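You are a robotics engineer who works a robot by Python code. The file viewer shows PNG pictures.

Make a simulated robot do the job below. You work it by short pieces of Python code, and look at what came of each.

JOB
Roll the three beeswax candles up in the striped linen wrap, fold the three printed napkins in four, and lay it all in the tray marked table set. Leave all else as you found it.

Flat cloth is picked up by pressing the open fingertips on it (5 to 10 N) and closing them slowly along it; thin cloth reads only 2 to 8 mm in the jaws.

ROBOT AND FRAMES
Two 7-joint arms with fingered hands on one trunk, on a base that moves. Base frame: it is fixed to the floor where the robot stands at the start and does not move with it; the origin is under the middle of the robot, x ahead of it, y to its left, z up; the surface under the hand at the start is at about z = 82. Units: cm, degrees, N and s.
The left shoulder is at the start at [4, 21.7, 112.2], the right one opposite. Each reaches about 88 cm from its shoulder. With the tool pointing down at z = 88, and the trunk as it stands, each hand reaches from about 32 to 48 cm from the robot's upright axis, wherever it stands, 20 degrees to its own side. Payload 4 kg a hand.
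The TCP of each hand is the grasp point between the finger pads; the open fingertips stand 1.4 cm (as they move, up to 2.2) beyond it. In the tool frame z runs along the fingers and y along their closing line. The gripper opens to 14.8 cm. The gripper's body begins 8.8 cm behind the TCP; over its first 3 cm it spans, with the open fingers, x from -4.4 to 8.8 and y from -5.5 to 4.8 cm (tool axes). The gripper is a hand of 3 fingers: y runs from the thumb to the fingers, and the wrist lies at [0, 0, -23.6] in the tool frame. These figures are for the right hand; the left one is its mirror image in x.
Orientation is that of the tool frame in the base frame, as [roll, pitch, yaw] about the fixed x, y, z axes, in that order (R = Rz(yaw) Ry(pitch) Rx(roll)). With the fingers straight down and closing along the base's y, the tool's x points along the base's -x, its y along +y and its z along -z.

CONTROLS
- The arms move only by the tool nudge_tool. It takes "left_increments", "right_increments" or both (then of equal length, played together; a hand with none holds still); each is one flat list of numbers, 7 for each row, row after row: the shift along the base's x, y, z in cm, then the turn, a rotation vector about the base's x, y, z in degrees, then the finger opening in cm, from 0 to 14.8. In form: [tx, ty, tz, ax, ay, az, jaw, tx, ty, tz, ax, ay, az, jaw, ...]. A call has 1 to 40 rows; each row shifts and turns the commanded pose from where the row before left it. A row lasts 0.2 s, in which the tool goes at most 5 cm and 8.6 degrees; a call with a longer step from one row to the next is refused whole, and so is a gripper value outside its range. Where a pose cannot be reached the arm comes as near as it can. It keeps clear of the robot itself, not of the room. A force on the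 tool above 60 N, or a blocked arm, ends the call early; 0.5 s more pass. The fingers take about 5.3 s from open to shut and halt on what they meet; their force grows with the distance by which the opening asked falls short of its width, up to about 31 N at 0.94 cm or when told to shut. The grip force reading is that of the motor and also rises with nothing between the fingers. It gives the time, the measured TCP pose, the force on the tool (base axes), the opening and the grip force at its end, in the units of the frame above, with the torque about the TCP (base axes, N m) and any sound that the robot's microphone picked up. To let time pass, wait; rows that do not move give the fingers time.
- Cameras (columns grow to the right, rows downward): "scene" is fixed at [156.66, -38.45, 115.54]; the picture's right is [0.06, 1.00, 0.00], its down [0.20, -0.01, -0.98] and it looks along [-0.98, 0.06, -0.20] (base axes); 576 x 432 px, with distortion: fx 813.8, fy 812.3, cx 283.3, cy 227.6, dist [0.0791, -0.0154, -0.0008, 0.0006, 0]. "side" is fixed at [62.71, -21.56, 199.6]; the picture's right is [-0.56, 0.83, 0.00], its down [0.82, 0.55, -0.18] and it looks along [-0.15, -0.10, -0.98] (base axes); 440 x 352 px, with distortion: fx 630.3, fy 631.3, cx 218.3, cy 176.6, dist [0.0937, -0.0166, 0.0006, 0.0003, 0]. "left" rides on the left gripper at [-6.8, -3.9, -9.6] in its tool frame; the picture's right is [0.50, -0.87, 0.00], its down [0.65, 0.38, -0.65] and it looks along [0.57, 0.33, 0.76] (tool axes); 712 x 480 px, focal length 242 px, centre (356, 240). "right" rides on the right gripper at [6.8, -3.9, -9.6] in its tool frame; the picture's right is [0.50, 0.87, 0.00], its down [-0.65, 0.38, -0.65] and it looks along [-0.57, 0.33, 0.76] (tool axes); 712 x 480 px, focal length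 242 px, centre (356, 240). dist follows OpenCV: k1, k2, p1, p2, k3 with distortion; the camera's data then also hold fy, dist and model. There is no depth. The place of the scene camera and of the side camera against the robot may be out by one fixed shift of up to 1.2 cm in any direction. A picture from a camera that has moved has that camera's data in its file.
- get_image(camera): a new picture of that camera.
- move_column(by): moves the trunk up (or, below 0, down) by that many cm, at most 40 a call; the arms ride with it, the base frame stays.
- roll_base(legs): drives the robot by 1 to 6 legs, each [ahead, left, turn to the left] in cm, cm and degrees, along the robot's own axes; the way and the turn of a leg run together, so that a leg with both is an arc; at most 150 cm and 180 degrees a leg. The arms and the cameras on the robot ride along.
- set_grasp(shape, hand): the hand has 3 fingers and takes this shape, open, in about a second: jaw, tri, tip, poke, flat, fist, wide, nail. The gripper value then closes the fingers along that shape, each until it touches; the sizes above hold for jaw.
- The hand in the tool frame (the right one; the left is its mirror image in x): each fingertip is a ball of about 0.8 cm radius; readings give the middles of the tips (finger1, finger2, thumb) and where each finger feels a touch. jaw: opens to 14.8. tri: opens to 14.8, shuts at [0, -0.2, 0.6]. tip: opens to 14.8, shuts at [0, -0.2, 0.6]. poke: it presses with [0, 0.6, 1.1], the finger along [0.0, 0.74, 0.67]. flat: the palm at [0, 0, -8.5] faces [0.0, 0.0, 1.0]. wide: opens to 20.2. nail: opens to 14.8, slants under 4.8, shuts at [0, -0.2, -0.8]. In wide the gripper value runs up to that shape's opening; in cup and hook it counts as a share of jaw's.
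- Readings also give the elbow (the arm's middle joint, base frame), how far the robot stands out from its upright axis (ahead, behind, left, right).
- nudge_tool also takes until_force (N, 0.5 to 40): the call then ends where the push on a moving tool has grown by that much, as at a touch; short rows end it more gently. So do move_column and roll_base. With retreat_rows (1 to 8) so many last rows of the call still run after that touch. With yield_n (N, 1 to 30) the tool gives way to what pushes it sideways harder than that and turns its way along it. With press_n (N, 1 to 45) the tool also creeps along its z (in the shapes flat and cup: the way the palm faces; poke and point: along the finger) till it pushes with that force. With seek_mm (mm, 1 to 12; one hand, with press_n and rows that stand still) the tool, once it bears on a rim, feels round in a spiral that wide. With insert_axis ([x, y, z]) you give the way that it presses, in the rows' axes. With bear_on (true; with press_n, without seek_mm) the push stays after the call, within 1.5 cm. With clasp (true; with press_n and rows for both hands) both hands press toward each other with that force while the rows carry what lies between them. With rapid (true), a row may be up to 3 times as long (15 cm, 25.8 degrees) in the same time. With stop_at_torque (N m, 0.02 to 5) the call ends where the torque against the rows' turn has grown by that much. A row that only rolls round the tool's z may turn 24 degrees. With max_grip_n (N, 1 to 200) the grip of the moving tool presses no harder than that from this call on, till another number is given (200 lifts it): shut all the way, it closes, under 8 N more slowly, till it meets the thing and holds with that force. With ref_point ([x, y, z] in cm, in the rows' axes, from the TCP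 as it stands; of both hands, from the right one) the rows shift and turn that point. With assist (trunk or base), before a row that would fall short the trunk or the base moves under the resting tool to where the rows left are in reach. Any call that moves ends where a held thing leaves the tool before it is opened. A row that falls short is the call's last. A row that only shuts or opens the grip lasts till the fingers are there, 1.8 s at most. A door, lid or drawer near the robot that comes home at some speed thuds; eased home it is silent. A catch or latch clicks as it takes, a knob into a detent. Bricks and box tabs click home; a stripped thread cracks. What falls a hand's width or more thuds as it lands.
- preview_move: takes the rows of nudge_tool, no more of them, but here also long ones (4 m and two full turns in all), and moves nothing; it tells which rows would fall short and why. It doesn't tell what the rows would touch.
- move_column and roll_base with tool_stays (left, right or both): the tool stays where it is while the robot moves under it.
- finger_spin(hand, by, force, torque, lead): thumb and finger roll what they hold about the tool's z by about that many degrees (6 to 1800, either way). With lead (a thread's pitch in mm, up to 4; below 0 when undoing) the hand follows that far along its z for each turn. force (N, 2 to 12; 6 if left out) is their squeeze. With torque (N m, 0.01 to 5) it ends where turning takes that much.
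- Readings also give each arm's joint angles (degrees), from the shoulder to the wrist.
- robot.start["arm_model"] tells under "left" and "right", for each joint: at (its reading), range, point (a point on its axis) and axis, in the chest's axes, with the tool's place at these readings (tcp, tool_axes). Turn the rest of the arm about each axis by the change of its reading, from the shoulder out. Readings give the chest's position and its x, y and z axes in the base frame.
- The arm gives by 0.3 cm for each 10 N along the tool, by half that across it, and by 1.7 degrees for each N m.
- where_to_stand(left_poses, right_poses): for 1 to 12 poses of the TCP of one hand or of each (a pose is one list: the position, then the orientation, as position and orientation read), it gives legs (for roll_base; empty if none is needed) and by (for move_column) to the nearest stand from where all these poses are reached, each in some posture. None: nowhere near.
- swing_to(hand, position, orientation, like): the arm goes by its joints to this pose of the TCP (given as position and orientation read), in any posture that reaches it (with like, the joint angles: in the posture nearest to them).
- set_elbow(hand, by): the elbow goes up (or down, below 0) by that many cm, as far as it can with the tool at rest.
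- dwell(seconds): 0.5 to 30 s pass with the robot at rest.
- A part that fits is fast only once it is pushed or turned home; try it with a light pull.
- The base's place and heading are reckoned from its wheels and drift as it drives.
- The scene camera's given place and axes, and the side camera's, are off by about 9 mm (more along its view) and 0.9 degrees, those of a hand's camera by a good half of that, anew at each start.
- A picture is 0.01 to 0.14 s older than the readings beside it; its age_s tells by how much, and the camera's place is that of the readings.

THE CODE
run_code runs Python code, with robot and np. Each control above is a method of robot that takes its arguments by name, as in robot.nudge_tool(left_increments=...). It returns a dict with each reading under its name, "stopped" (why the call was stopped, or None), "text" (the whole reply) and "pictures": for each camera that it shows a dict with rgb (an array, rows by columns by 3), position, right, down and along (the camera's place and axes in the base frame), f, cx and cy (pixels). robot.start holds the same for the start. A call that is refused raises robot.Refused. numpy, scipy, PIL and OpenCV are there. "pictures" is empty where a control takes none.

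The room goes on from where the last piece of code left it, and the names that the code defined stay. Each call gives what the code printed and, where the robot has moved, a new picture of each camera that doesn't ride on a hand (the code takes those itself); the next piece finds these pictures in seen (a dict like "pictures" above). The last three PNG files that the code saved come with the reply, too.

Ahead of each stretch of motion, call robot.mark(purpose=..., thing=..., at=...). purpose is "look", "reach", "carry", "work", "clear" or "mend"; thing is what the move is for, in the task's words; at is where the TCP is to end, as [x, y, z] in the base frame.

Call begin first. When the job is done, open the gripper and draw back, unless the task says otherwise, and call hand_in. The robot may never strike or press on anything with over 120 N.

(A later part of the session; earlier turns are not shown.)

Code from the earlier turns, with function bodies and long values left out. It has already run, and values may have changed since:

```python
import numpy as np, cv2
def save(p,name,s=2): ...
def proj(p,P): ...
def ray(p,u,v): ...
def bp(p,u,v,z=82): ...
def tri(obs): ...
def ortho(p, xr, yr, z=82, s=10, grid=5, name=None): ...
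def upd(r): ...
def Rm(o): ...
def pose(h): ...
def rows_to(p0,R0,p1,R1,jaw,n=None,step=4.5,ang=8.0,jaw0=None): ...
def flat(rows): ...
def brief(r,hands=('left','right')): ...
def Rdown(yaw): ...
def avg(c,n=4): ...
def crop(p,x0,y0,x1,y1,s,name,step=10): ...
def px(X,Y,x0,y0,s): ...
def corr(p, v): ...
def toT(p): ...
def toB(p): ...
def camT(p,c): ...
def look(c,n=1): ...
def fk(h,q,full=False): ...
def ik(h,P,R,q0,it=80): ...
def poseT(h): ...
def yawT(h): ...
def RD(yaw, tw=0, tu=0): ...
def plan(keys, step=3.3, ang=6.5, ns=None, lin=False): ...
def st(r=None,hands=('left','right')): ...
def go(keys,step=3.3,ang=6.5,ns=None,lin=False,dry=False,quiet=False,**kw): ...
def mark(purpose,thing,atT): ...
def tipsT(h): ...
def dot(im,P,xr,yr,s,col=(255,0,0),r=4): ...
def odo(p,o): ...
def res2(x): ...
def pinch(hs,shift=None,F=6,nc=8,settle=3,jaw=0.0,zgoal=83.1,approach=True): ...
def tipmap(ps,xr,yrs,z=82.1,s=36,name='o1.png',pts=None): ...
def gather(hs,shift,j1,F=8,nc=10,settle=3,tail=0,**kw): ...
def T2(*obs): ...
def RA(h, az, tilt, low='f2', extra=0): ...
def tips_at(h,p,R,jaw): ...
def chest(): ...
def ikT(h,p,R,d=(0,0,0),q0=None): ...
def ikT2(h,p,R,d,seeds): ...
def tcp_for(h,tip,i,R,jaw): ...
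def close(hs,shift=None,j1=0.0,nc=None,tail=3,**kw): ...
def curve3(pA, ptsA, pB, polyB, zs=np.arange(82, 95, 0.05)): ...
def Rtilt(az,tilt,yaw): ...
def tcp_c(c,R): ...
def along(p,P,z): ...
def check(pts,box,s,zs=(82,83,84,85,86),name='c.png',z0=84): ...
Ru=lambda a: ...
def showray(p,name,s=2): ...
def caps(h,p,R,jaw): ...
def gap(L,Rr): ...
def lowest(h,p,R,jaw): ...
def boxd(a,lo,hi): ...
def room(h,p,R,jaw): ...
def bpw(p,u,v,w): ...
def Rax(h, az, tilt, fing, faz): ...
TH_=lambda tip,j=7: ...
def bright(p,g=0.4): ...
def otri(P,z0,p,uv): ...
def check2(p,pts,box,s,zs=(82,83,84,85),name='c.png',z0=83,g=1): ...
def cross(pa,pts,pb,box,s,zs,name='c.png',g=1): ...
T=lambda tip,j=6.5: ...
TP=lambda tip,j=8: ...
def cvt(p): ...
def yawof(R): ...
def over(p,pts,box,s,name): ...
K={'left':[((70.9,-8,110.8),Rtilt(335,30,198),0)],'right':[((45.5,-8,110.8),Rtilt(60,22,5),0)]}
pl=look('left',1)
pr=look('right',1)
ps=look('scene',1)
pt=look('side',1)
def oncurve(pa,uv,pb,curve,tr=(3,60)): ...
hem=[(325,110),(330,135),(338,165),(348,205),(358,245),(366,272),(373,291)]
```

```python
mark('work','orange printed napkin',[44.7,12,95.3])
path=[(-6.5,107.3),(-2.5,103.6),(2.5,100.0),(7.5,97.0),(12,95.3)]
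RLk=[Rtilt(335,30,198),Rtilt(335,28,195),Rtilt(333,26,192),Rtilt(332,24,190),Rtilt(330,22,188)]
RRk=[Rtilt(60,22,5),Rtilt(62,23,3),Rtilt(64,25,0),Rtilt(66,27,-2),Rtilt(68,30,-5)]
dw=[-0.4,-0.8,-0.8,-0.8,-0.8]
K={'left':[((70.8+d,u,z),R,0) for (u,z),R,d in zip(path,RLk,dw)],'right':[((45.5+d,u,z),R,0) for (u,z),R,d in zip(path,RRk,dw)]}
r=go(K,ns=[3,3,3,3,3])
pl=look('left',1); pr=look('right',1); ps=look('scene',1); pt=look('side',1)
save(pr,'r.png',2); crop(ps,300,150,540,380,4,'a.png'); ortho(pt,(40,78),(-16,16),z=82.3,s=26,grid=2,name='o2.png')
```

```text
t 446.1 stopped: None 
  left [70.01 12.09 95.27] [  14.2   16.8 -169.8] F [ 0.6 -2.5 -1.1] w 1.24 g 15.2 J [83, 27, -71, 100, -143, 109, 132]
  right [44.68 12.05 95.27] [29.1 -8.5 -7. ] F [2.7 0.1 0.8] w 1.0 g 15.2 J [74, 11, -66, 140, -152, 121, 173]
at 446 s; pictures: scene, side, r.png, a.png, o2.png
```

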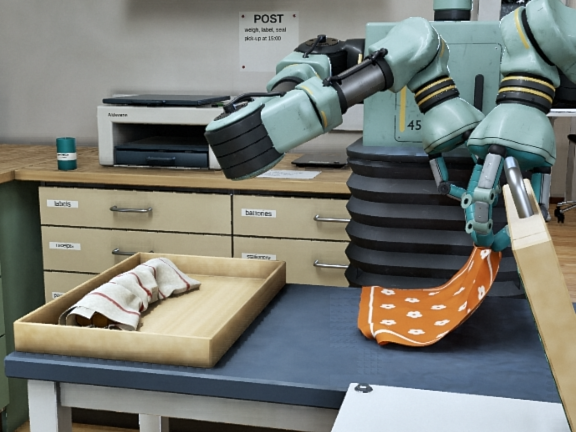

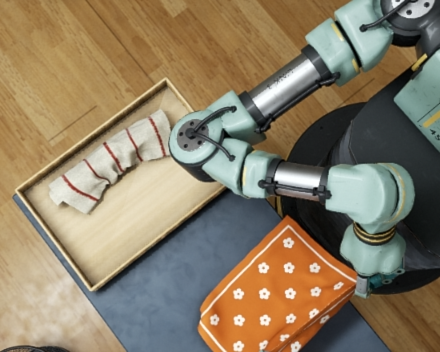

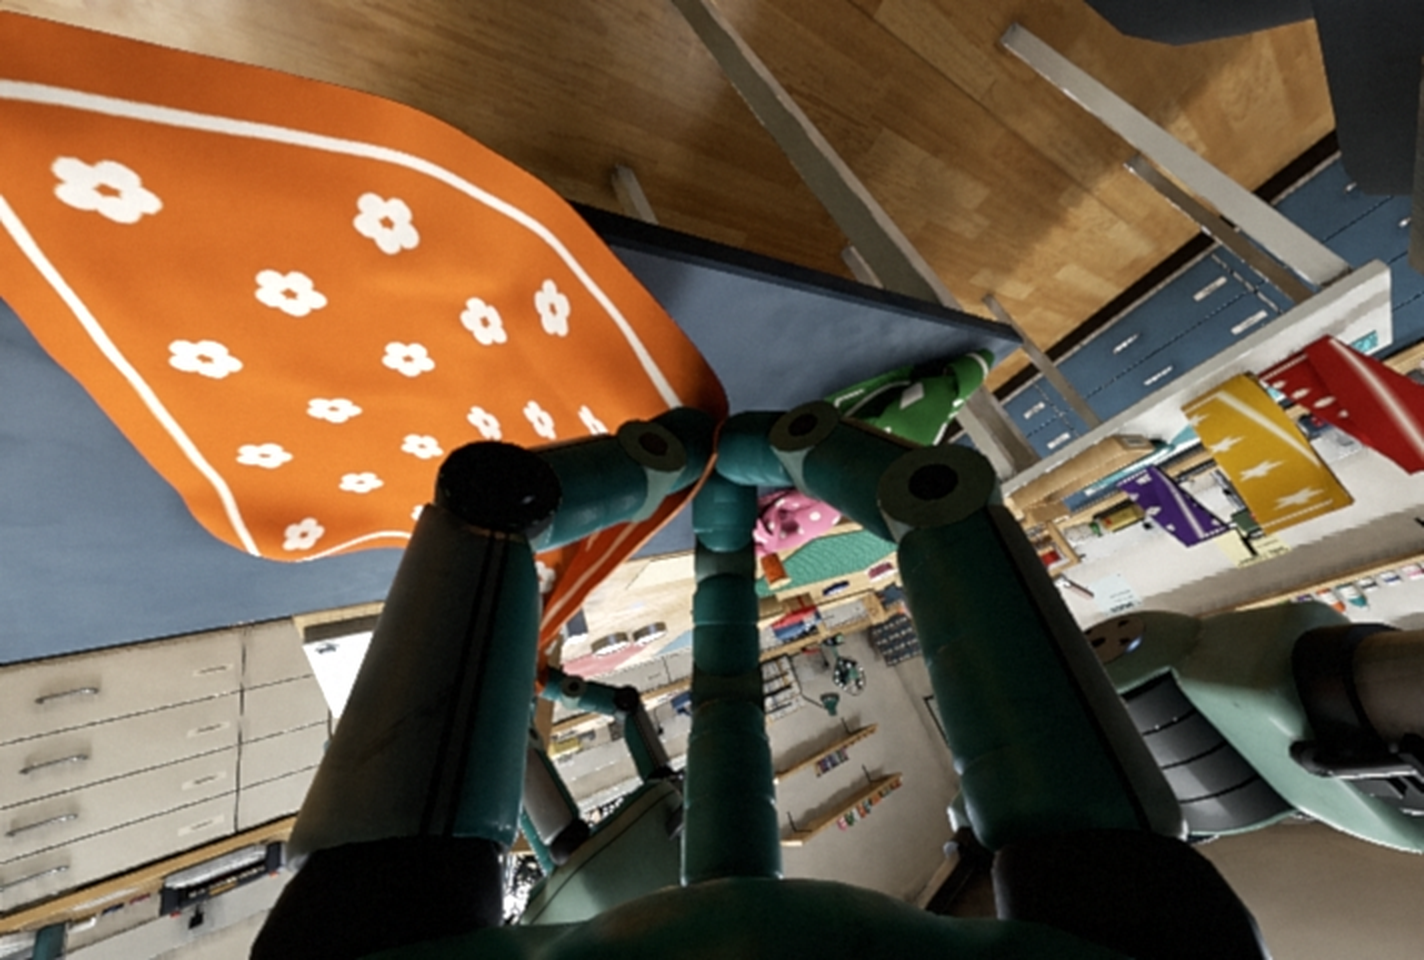

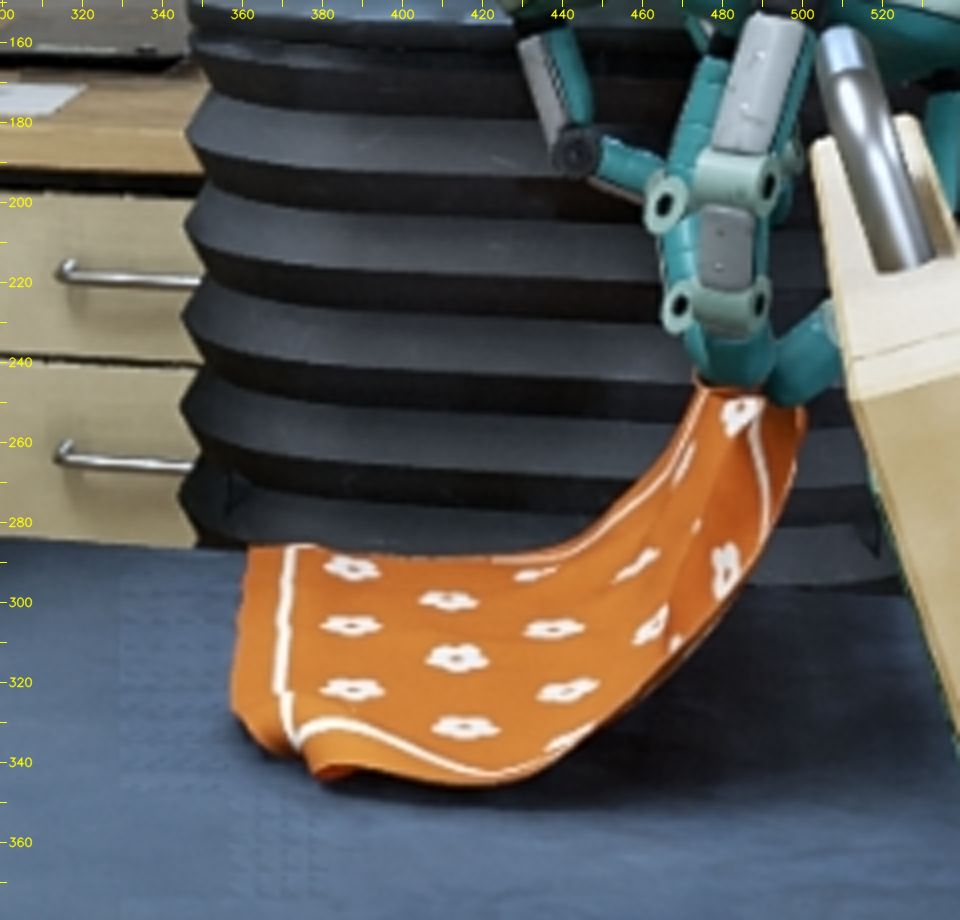

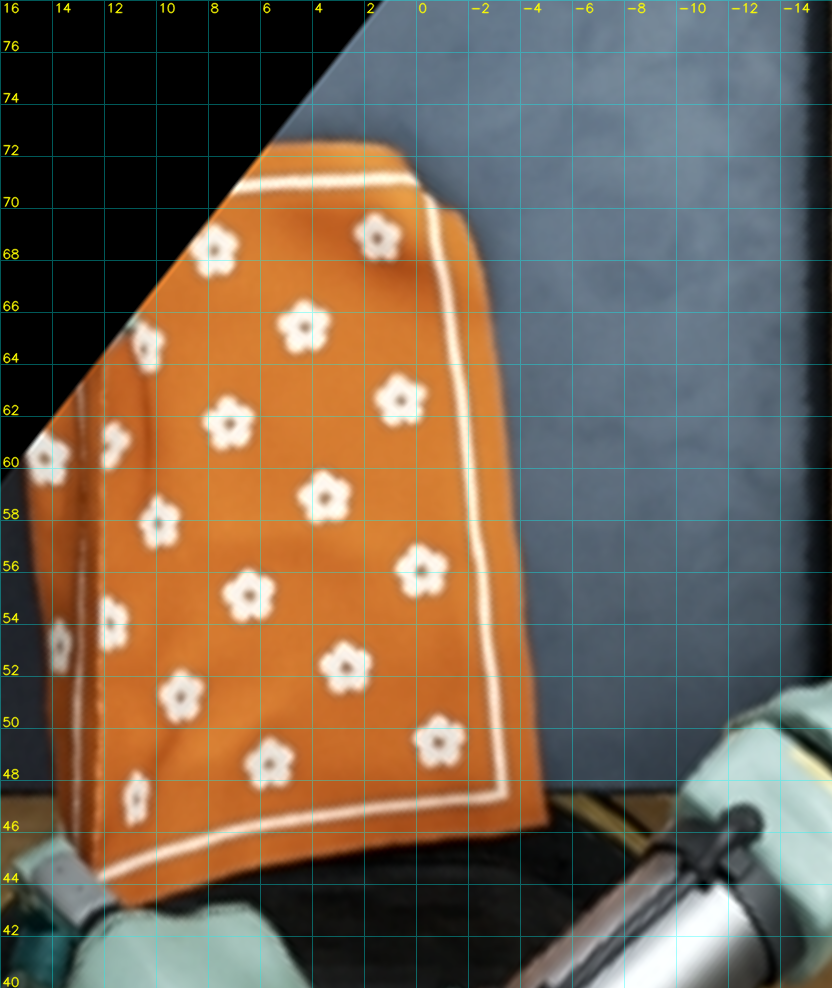

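```python
K={'left':[((69.5,14.6,94.8),Rtilt(330,22,188),0),((68.9,17.0,94.6),Rtilt(330,22,186),0)],
   'right':[((44.2,15.4,94.8),Rtilt(72,33,8),0),((43.65,18.6,94.6),Rtilt(76,36,20),0)]}
r=go(K,ns=[3,3])
pl=look('left',1); pr=look('right',1); ps=look('scene',1); pt=look('side',1)
save(pr,'r.png',2); crop(ps,330,180,540,380,4,'a.png'); ortho(pt,(40,78),(-12,20),z=82.3,s=26,grid=2,name='o2.png')
```

```text
t 448.8 stopped: None 
  left [68.87 16.91 94.58] [  13.3   17.6 -171.9] F [ 0.2 -1.3 -1.2] w 1.24 g 15.2 J [82, 35, -70, 106, -141, 108, 129]
  right [43.67 18.59 94.64] [ 31.1 -19.1  14.3] F [2.6 0.4 0.8] w 1.0 g 15.3 J [73, 5, -72, 135, -152, 108, 156]
at 449 s; pictures: scene, side, r.png, a.png, o2.png
```

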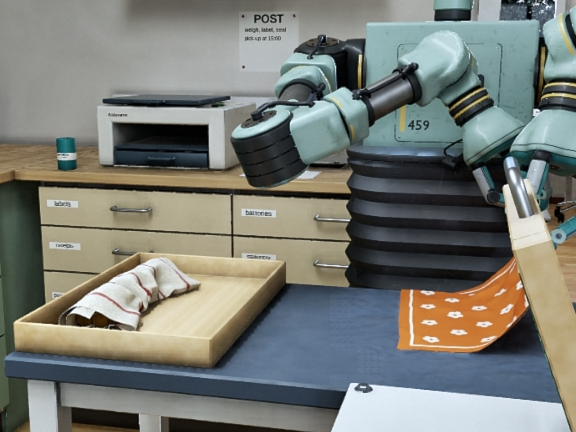

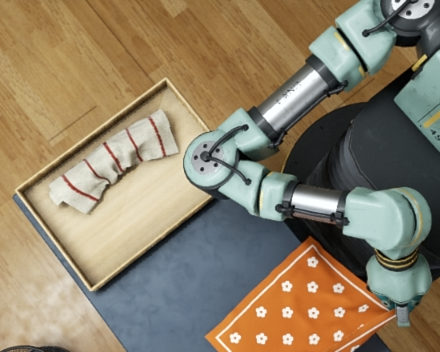

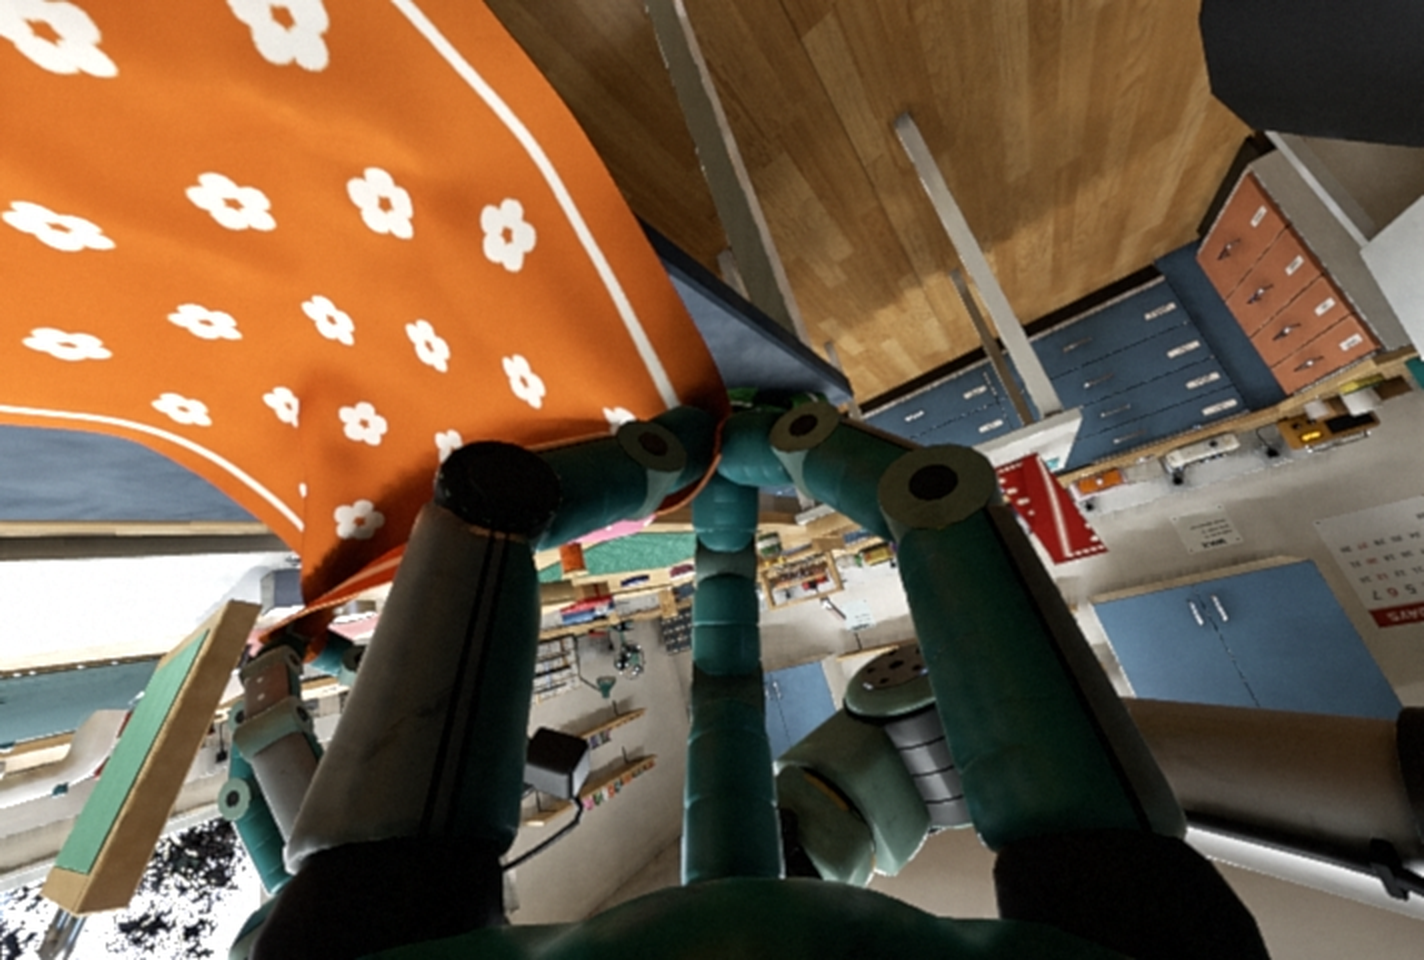

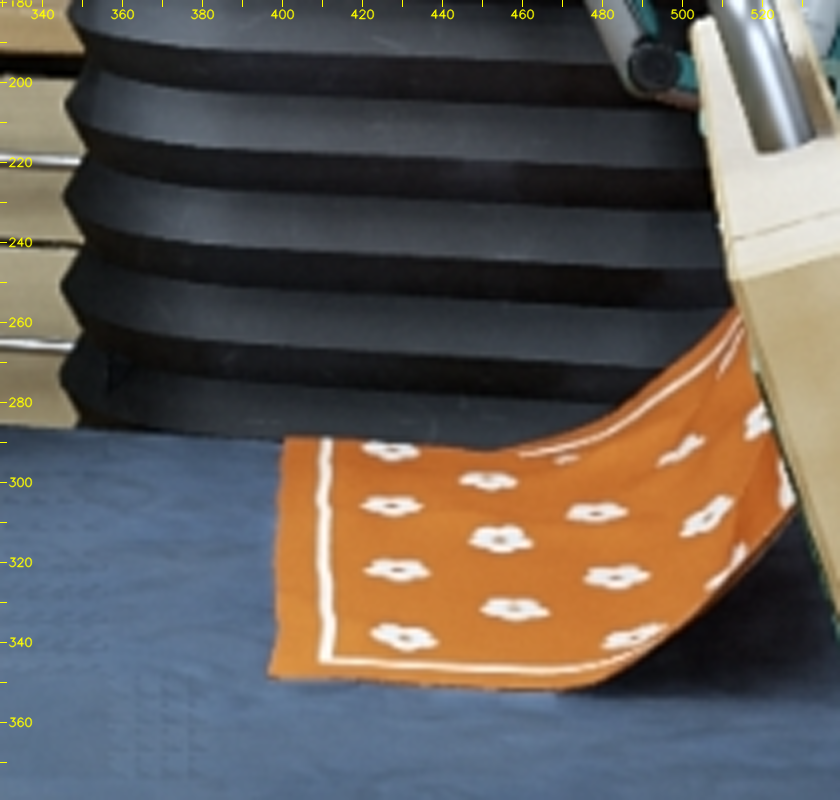

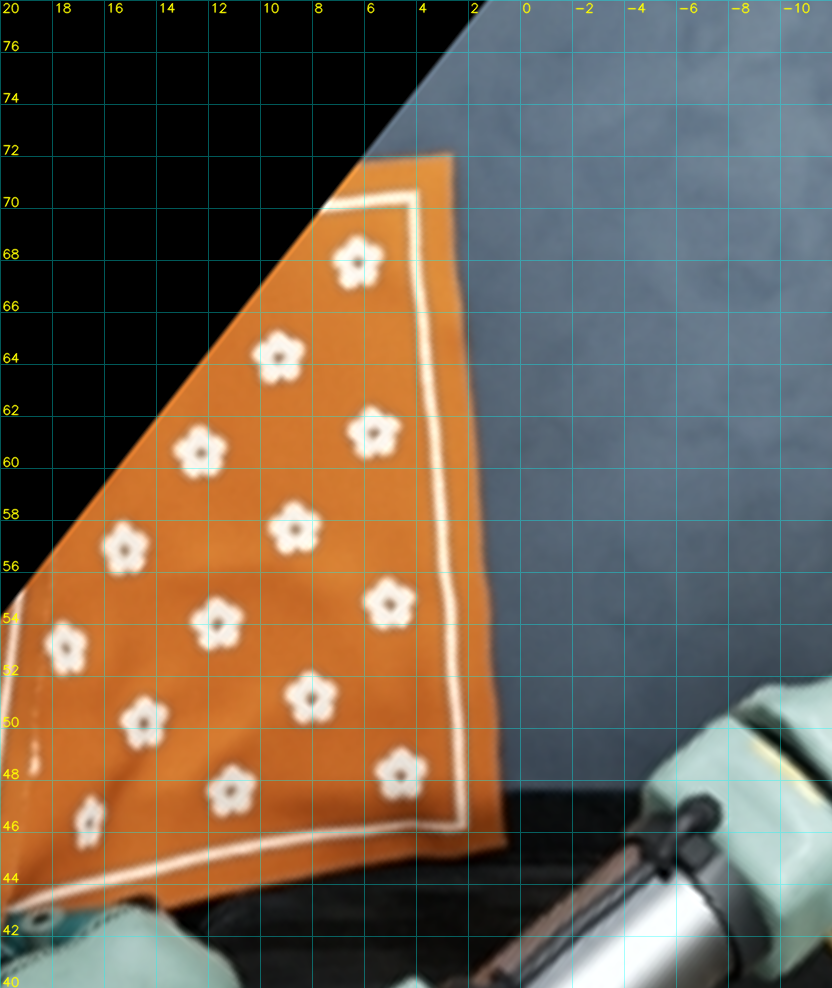

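```python
mark('work','orange printed napkin',[46.1,1.5,84.4])
pathL=[(69.4,14.0,93.7),(69.9,10.5,91.2),(70.4,7.0,88.2),(70.8,4.6,85.9),(71.0,3.6,84.6)]
pathR=[(44.3,13.6,93.7),(44.9,9.0,91.2),(45.5,5.1,88.2),(45.9,2.5,85.8),(46.1,1.5,84.4)]
RLk=[Rtilt(335,20,182),Rtilt(345,16,177),Rtilt(0,12,172),Rtilt(10,10,168),Rtilt(15,9,166)]
RRk=[Rtilt(74,40,14),Rtilt(72,44,6),Rtilt(70,48,-2),Rtilt(68,51,-8),Rtilt(68,52,-10)]
print(room('right',pathR[-1],RRk[-1],0),room('left',pathL[-1],RLk[-1],0))
K={'left':[(p,R,0) for p,R in zip(pathL,RLk)],'right':[(p,R,0) for p,R in zip(pathR,RRk)]}
r=go(K,ns=[3,3,3,3,2])
pl=look('left',1); pr=look('right',1); ps=look('scene',1); pt=look('side',1)
save(pr,'r.png',2); crop(ps,350,230,540,380,6,'a.png'); ortho(pt,(40,78),(-12,20),z=82.6,s=26,grid=2,name='o2.png')
```

```text
{'slab': 0.85} {'slab': 1.03}
14 rows; right hand would fall short: row 5, 6, 7, 8, 9, 10, 11 (row 5: joint 4 at its end (1 is at the shoulder); short by 1.9 cm and 3.0 degrees; the last pose is in reach with the trunk moved by 5.0 cm; with assist the robot looks for a place from which the rows are in reach)
left fingertips at the last pose, as now bent (base frame): [[68.3, -17.6, 84.3], [69.2, -18.2, 84.5], [69.5, -16.8, 84.3]]
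right fingertips at the last pose, as now bent (base frame): [[44.3, -11.7, 84.2], [45.1, -12.1, 84.6], [44.5, -12.6, 83.4]]
Traceback (most recent call last):
  File "code157", line 8, in <module>
    r=go(K,ns=[3,3,3,3,2])
  File "code11", line 47, in go
    raise RuntimeError('not in reach')
RuntimeError: not in reach
at 449 s; pictures: scene, side
```

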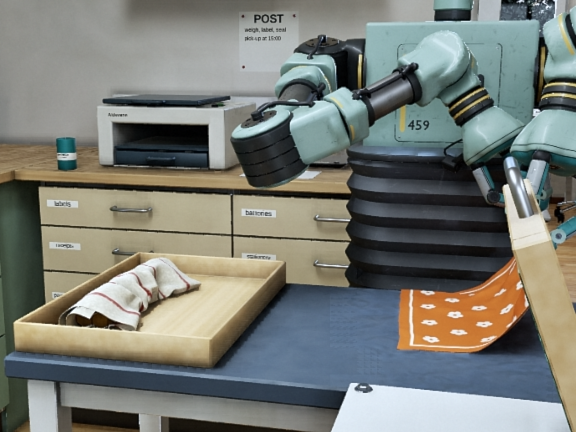

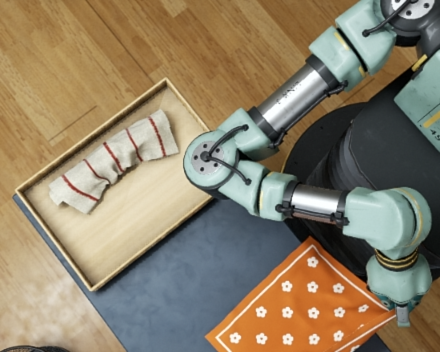

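```python
RRk=[Rtilt(84,38,22),Rtilt(88,42,18),Rtilt(88,46,12),Rtilt(85,50,4),Rtilt(82,52,0)]
print(room('right',pathR[-1],RRk[-1],0))
K={'left':[(p,R,0) for p,R in zip(pathL,RLk)],'right':[(p,R,0) for p,R in zip(pathR,RRk)]}
r=go(K,ns=[3,3,3,3,2])
pl=look('left',1); pr=look('right',1); ps=look('scene',1); pt=look('side',1)
save(pr,'r.png',2); crop(ps,350,230,540,380,6,'a.png'); ortho(pt,(40,78),(-12,20),z=82.6,s=26,grid=2,name='o2.png')
```

```text
{'slab': 0.39}
t 453.0 stopped: None 
  left [70.99  3.54 84.6 ] [ -4.5   8.  165.5] F [ 1.2 -0.6  0.6] w 1.24 g 15.3 J [83, 6, -87, 73, -141, 108, 109]
  right [46.14  1.47 84.36] [51.7 -6.3 -3. ] F [2.1 0.6 1.2] w 1.0 g 15.0 J [30, 45, -48, 139, -133, 72, 141]
at 453 s; pictures: scene, side, r.png, a.png, o2.png
```

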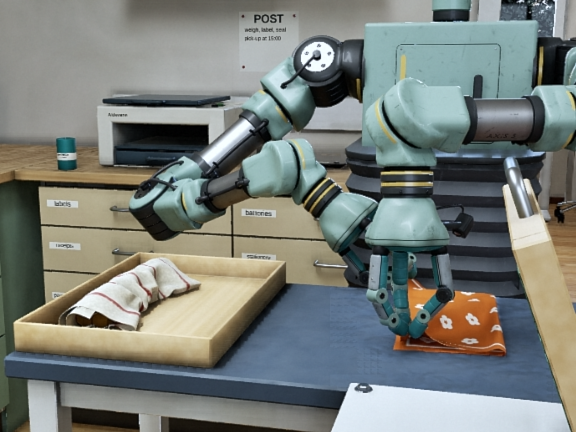

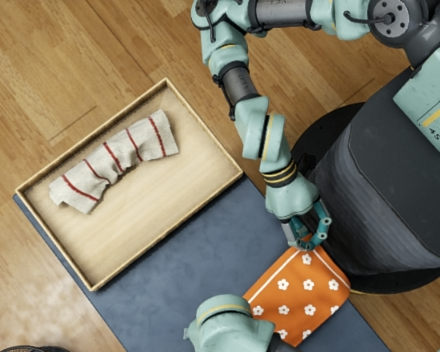

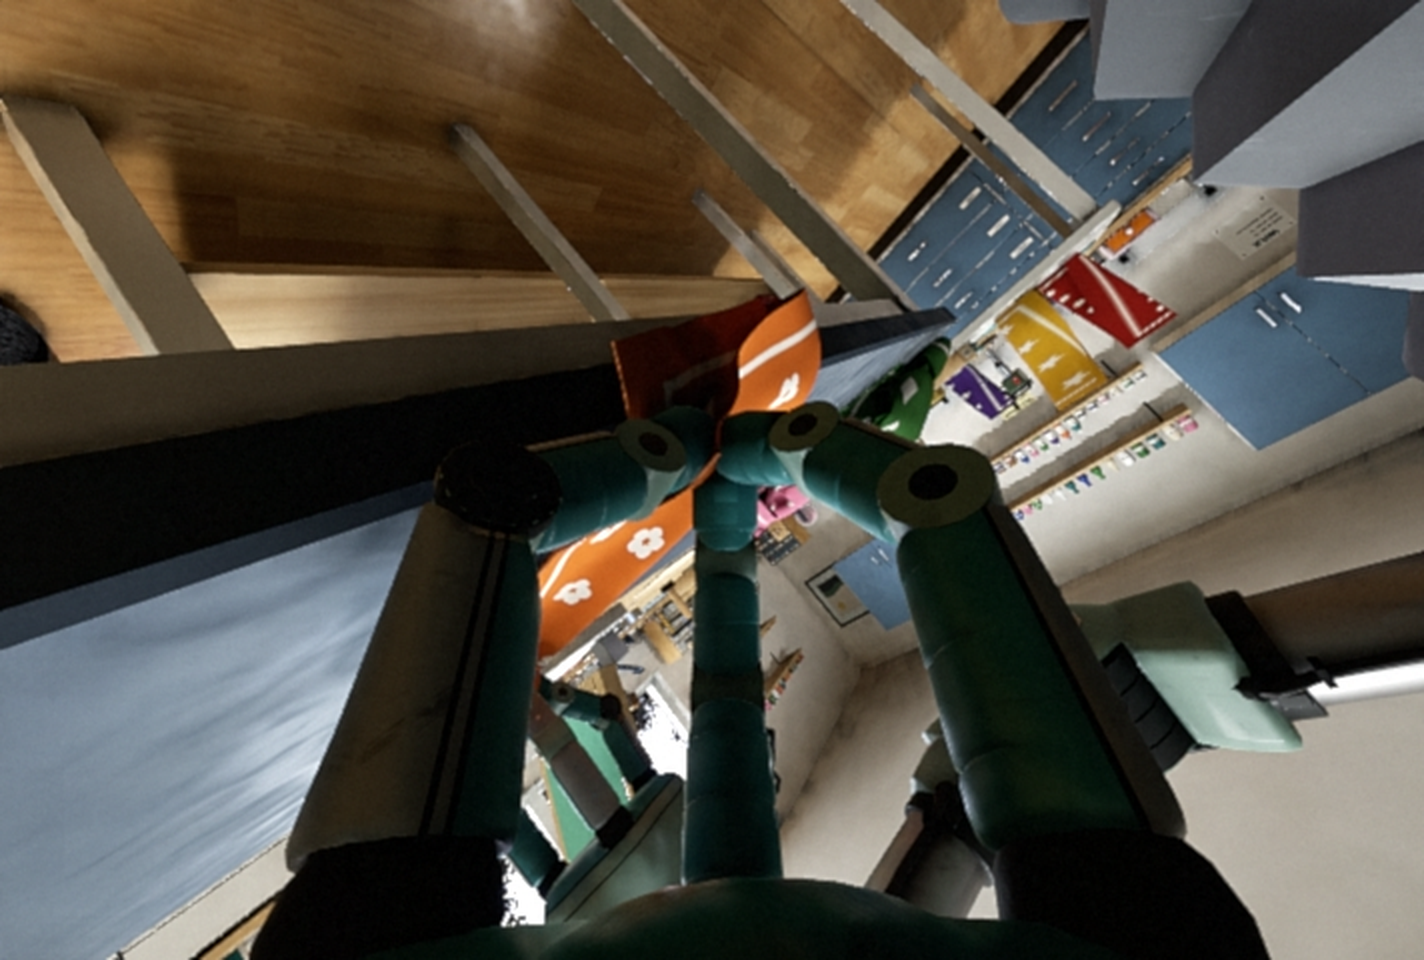

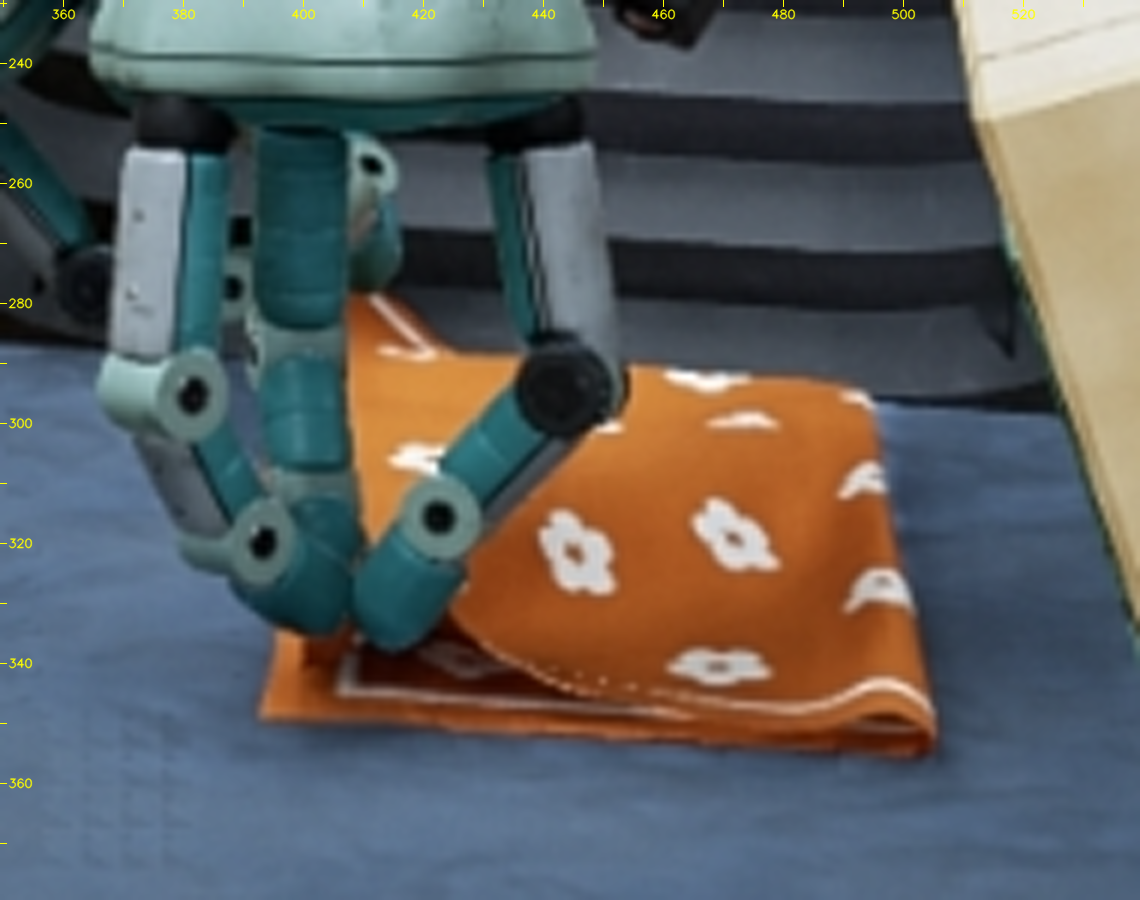

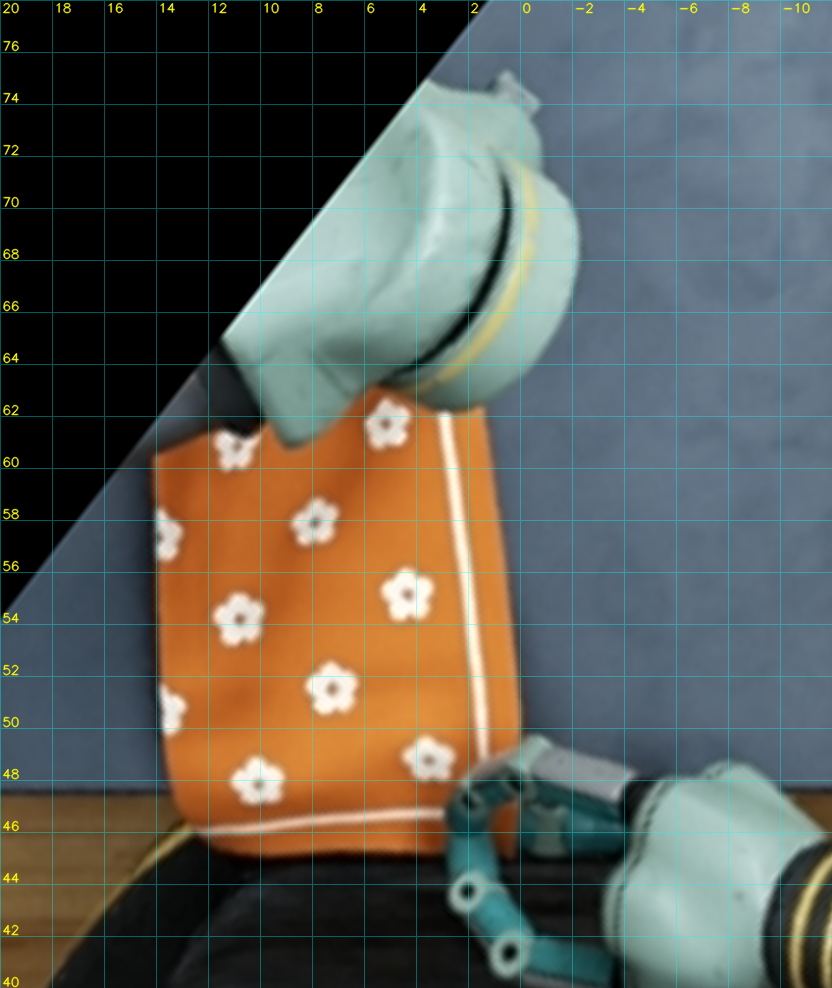

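```python
RgR=Rtilt(60,68,0); RgL=Rtilt(300,68,180)
for h,R,u in (('right',RgR,1.6),('left',RgL,12.0)):
    for jaw,z in ((5,79.3),(2.5,80.2),(0,80.9)):
        p=tcp_for(h,[46.25,u,z],2,R,jaw); print(h,jaw,p.round(2),tips_at(h,p,R,jaw).round(1).tolist(),room(h,p,R,jaw))
pR=tcp_for('right',[46.25,1.6,79.3],2,RgR,5); pL=tcp_for('left',[46.25,12,79.3],2,RgL,5)
print(gap((pL,RgL,5),(pR,RgR,5)))
```

```text
right 5 [45.08  2.87 82.17] [[42.5, 5.0, 81.9], [47.3, 3.5, 84.6], [46.2, 1.6, 79.3]] {'slab': 0.29}
right 2.5 [45.42  2.21 82.07] [[43.9, 3.7, 81.8], [46.9, 2.8, 83.5], [46.2, 1.6, 80.2]] {'slab': 0.25}
right 0 [45.76  1.54 81.77] [[45.3, 2.4, 81.5], [46.5, 2.0, 82.2], [46.2, 1.6, 80.9]] {'slab': 0.01}
left 5 [45.08 10.73 82.17] [[42.5, 8.6, 81.9], [47.3, 10.1, 84.6], [46.2, 12.0, 79.3]] {'slab': 0.29}
left 2.5 [45.42 11.39 82.07] [[43.9, 9.9, 81.8], [46.9, 10.8, 83.5], [46.2, 12.0, 80.2]] {'slab': 0.25}
left 0 [45.76 12.06 81.77] [[45.3, 11.2, 81.5], [46.5, 11.6, 82.2], [46.2, 12.0, 80.9]] {'slab': 0.01}
(np.float64(1.9), [42.5, 8.6, 81.9])
at 453 s; pictures: none, as the robot has not moved
```

```python
mark('clear','orange printed napkin',[74.3,0.5,87.5])
K={'left':[((71.3,3.5,84.6),None,1.8),((73.4,1.6,85.0),None,2.4),((74.3,0.6,88.0),None,2.8)],
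   'right':[((46.1,1.6,84.8),None,1.8),((45.7,-1.2,85.5),None,2.6),((44.8,-3.2,85.6),Rtilt(76,56,0),3.2)]}
r=go(K,ns=[4,3,3],quiet=True)
pR=tcp_for('right',[45.3,-3.0,79.2],2,RgR,4.4); pL=tcp_for('left',[45.3,16.8,79.2],2,RgL,4.4)
mark('reach','orange printed napkin',pL)
K={'left':[((68,7,93),Rtilt(315,18,170),3.6),((53,17,92),Rtilt(295,45,176),4.2),((45,18,86),Rtilt(297,62,180),4.4),(pL,RgL,4.4)],
   'right':[((44.3,-3.3,84.7),Rtilt(71,60,0),3.6),((44.1,-3.0,83.4),Rtilt(65,64,0),4.2),((44.1,-2.4,82.4),Rtilt(62,67,0),4.4),(pR,RgR,4.4)]}
print(room('right',pR,RgR,4.4),room('left',pL,RgL,4.4))
r=go(K,ns=[4,6,4,3])
pl=look('left',1); pr=look('right',1); ps=look('scene',1); pt=look('side',1)
save(pl,'l.png',2); save(pr,'r.png',2); ortho(pt,(38,78),(-10,20),z=82.3,s=26,grid=2,name='o2.png')
```

```text
{'slab': 1.24} {'slab': 1.24}
17 rows; left hand would fall short: row 12, 13 (row 12: joint 4 at its end (1 is at the shoulder); short by 2.1 cm and 3.0 degrees; another posture of the arm reaches the last pose; with assist the robot looks for a place from which the rows are in reach)
left fingertips at the last pose, as now bent (base frame): [[44.9, 0.9, 81.6], [48.3, 0.9, 83.4], [48.0, 2.3, 79.9]]
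right fingertips at the last pose, as now bent (base frame): [[40.4, -12.8, 81.5], [43.4, -15.0, 83.5], [42.3, -16.0, 79.6]]
Traceback (most recent call last):
  File "code160", line 10, in <module>
    r=go(K,ns=[4,6,4,3])
  File "code11", line 47, in go
    raise RuntimeError('not in reach')
RuntimeError: not in reach
at 456 s; pictures: scene, side
```

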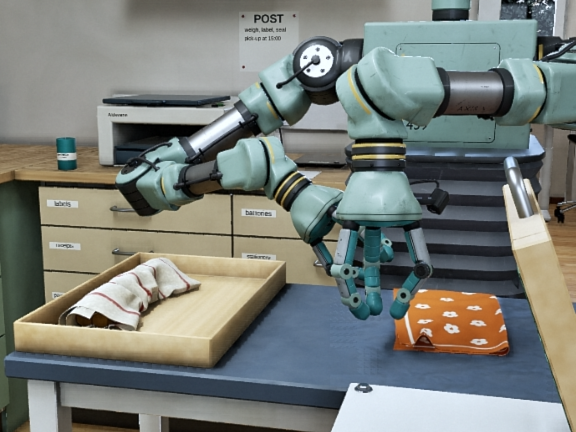

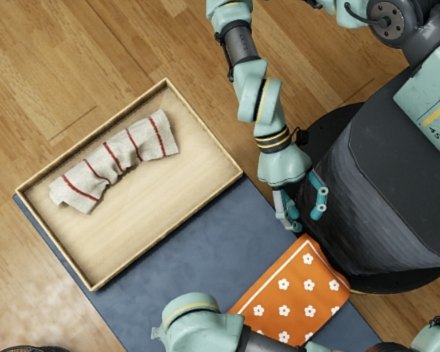

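```python
pl=look('left',2); pr=look('right',1); ps=look('scene',2); pt=look('side',2)
save(pl,'l.png',2); crop(ps,370,270,520,370,8,'a.png'); ortho(pt,(38,78),(-10,20),z=82.3,s=26,grid=2,name='o2.png')
```

```text
at 456 s; pictures: l.png, a.png, o2.png
```

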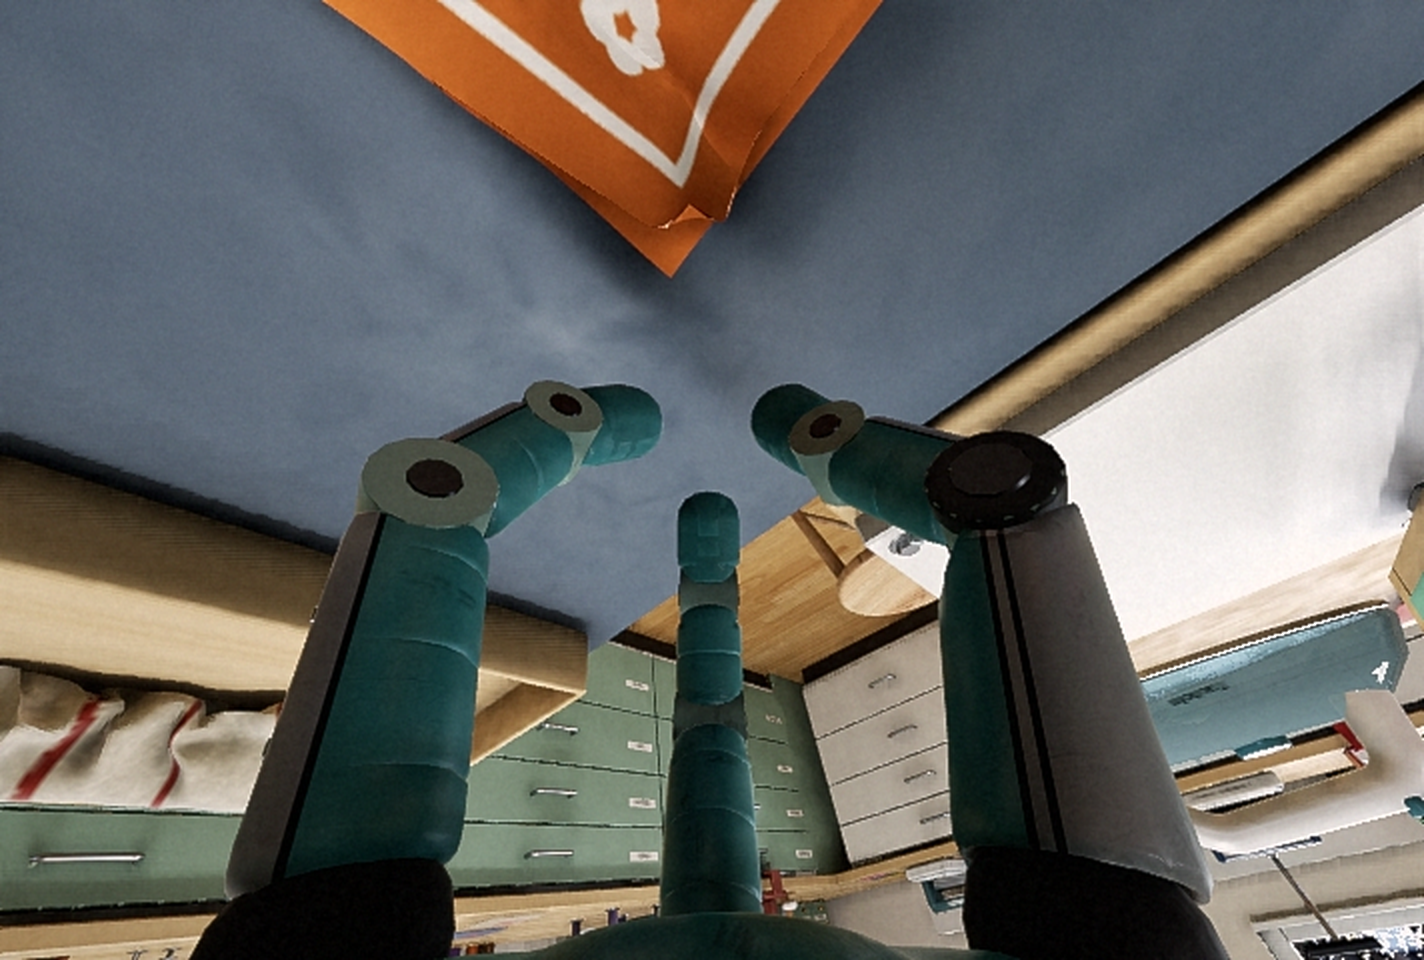

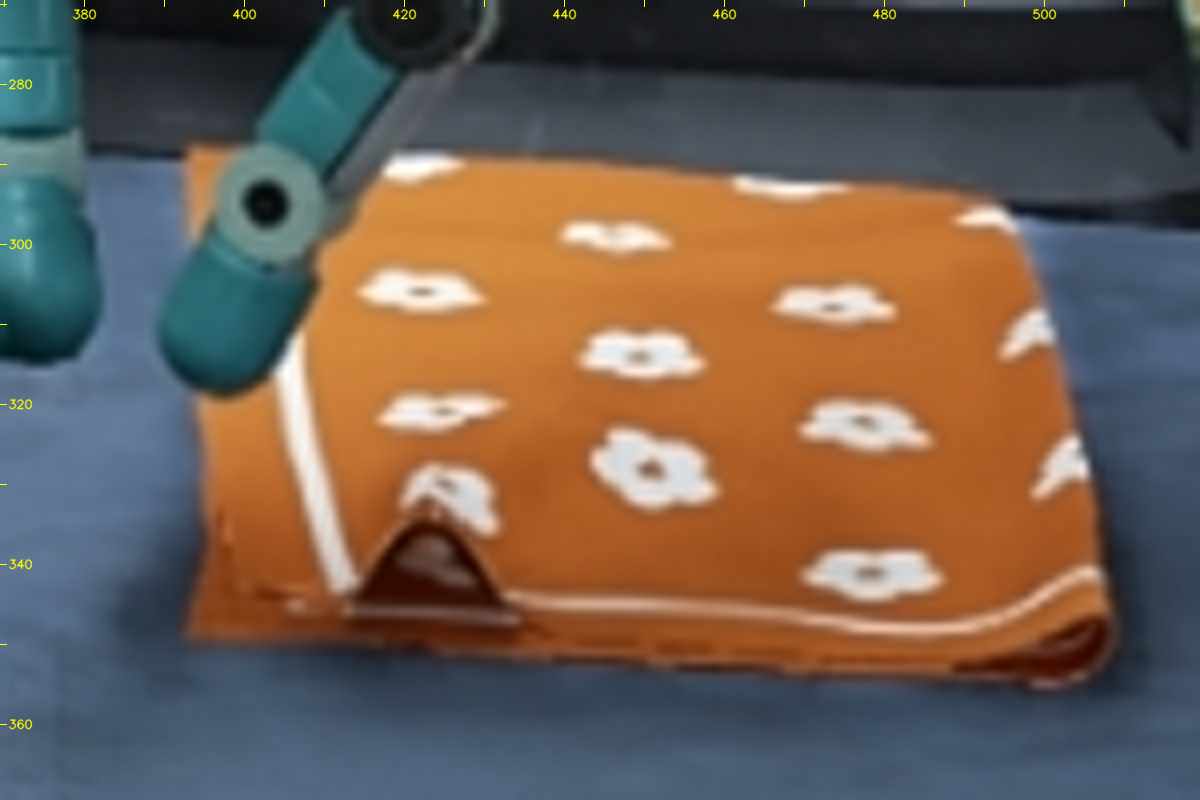

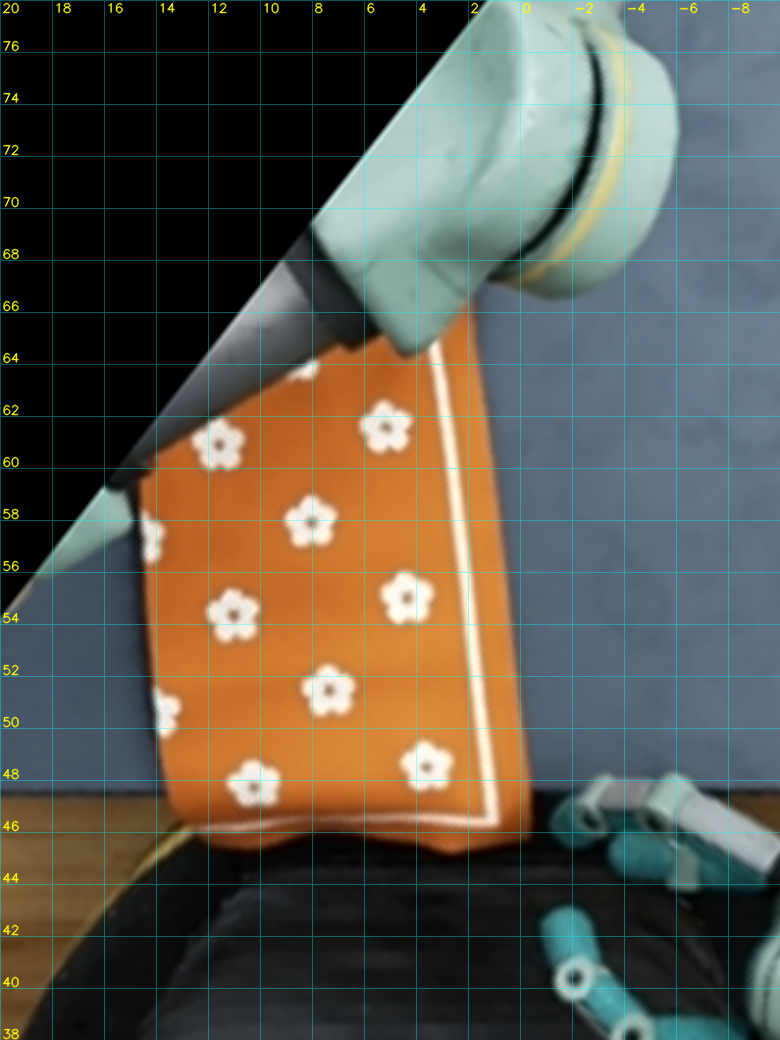

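```python
pR=tcp_for('right',[45.3,-3.2,79.0],2,RgR,4.4); pL=tcp_for('left',[45.3,17.2,79.0],2,RgL,4.4)
mark('reach','orange printed napkin',pL)
K={'left':[((68,7,93),Rtilt(305,18,168),3.6),((53,18,91),Rtilt(280,50,168),4.2),((45.2,18.5,85.5),Rtilt(282,64,168),4.4),(pL,RgL,4.4)],
   'right':[((44.3,-3.4,84.7),Rtilt(71,60,0),3.6),((44.1,-3.1,83.4),Rtilt(65,64,0),4.2),((44.1,-2.6,82.4),Rtilt(62,67,0),4.4),(pR,RgR,4.4)]}
for k in K['left']: print(room('left',*k))
r=go(K,ns=[4,6,4,4])
pl=look('left',1); pr=look('right',1); ps=look('scene',1); pt=look('side',1)
save(pl,'l.png',2); save(pr,'r.png',2); ortho(pt,(38,78),(-10,20),z=82.3,s=26,grid=2,name='o2.png')
```

```text
{}
{}
{'slab': -0.18}
{'slab': 1.26}
t 460.9 stopped: None 
  left [44.21 16.13 81.63] [  65.1   27.6 -162.1] F [ 0.7 -1.8 -1.1] w 4.18 g 0.0 J [-14, 55, -25, 141, -134, 32, 125]
  right [44.38 -2.17 81.65] [ 64.7 -26.3 -16.9] F [2.4 1.3 1.8] w 4.28 g 0.2 J [-5, 50, -34, 142, -147, 39, 134]
at 461 s; pictures: scene, side, l.png, r.png, o2.png
```

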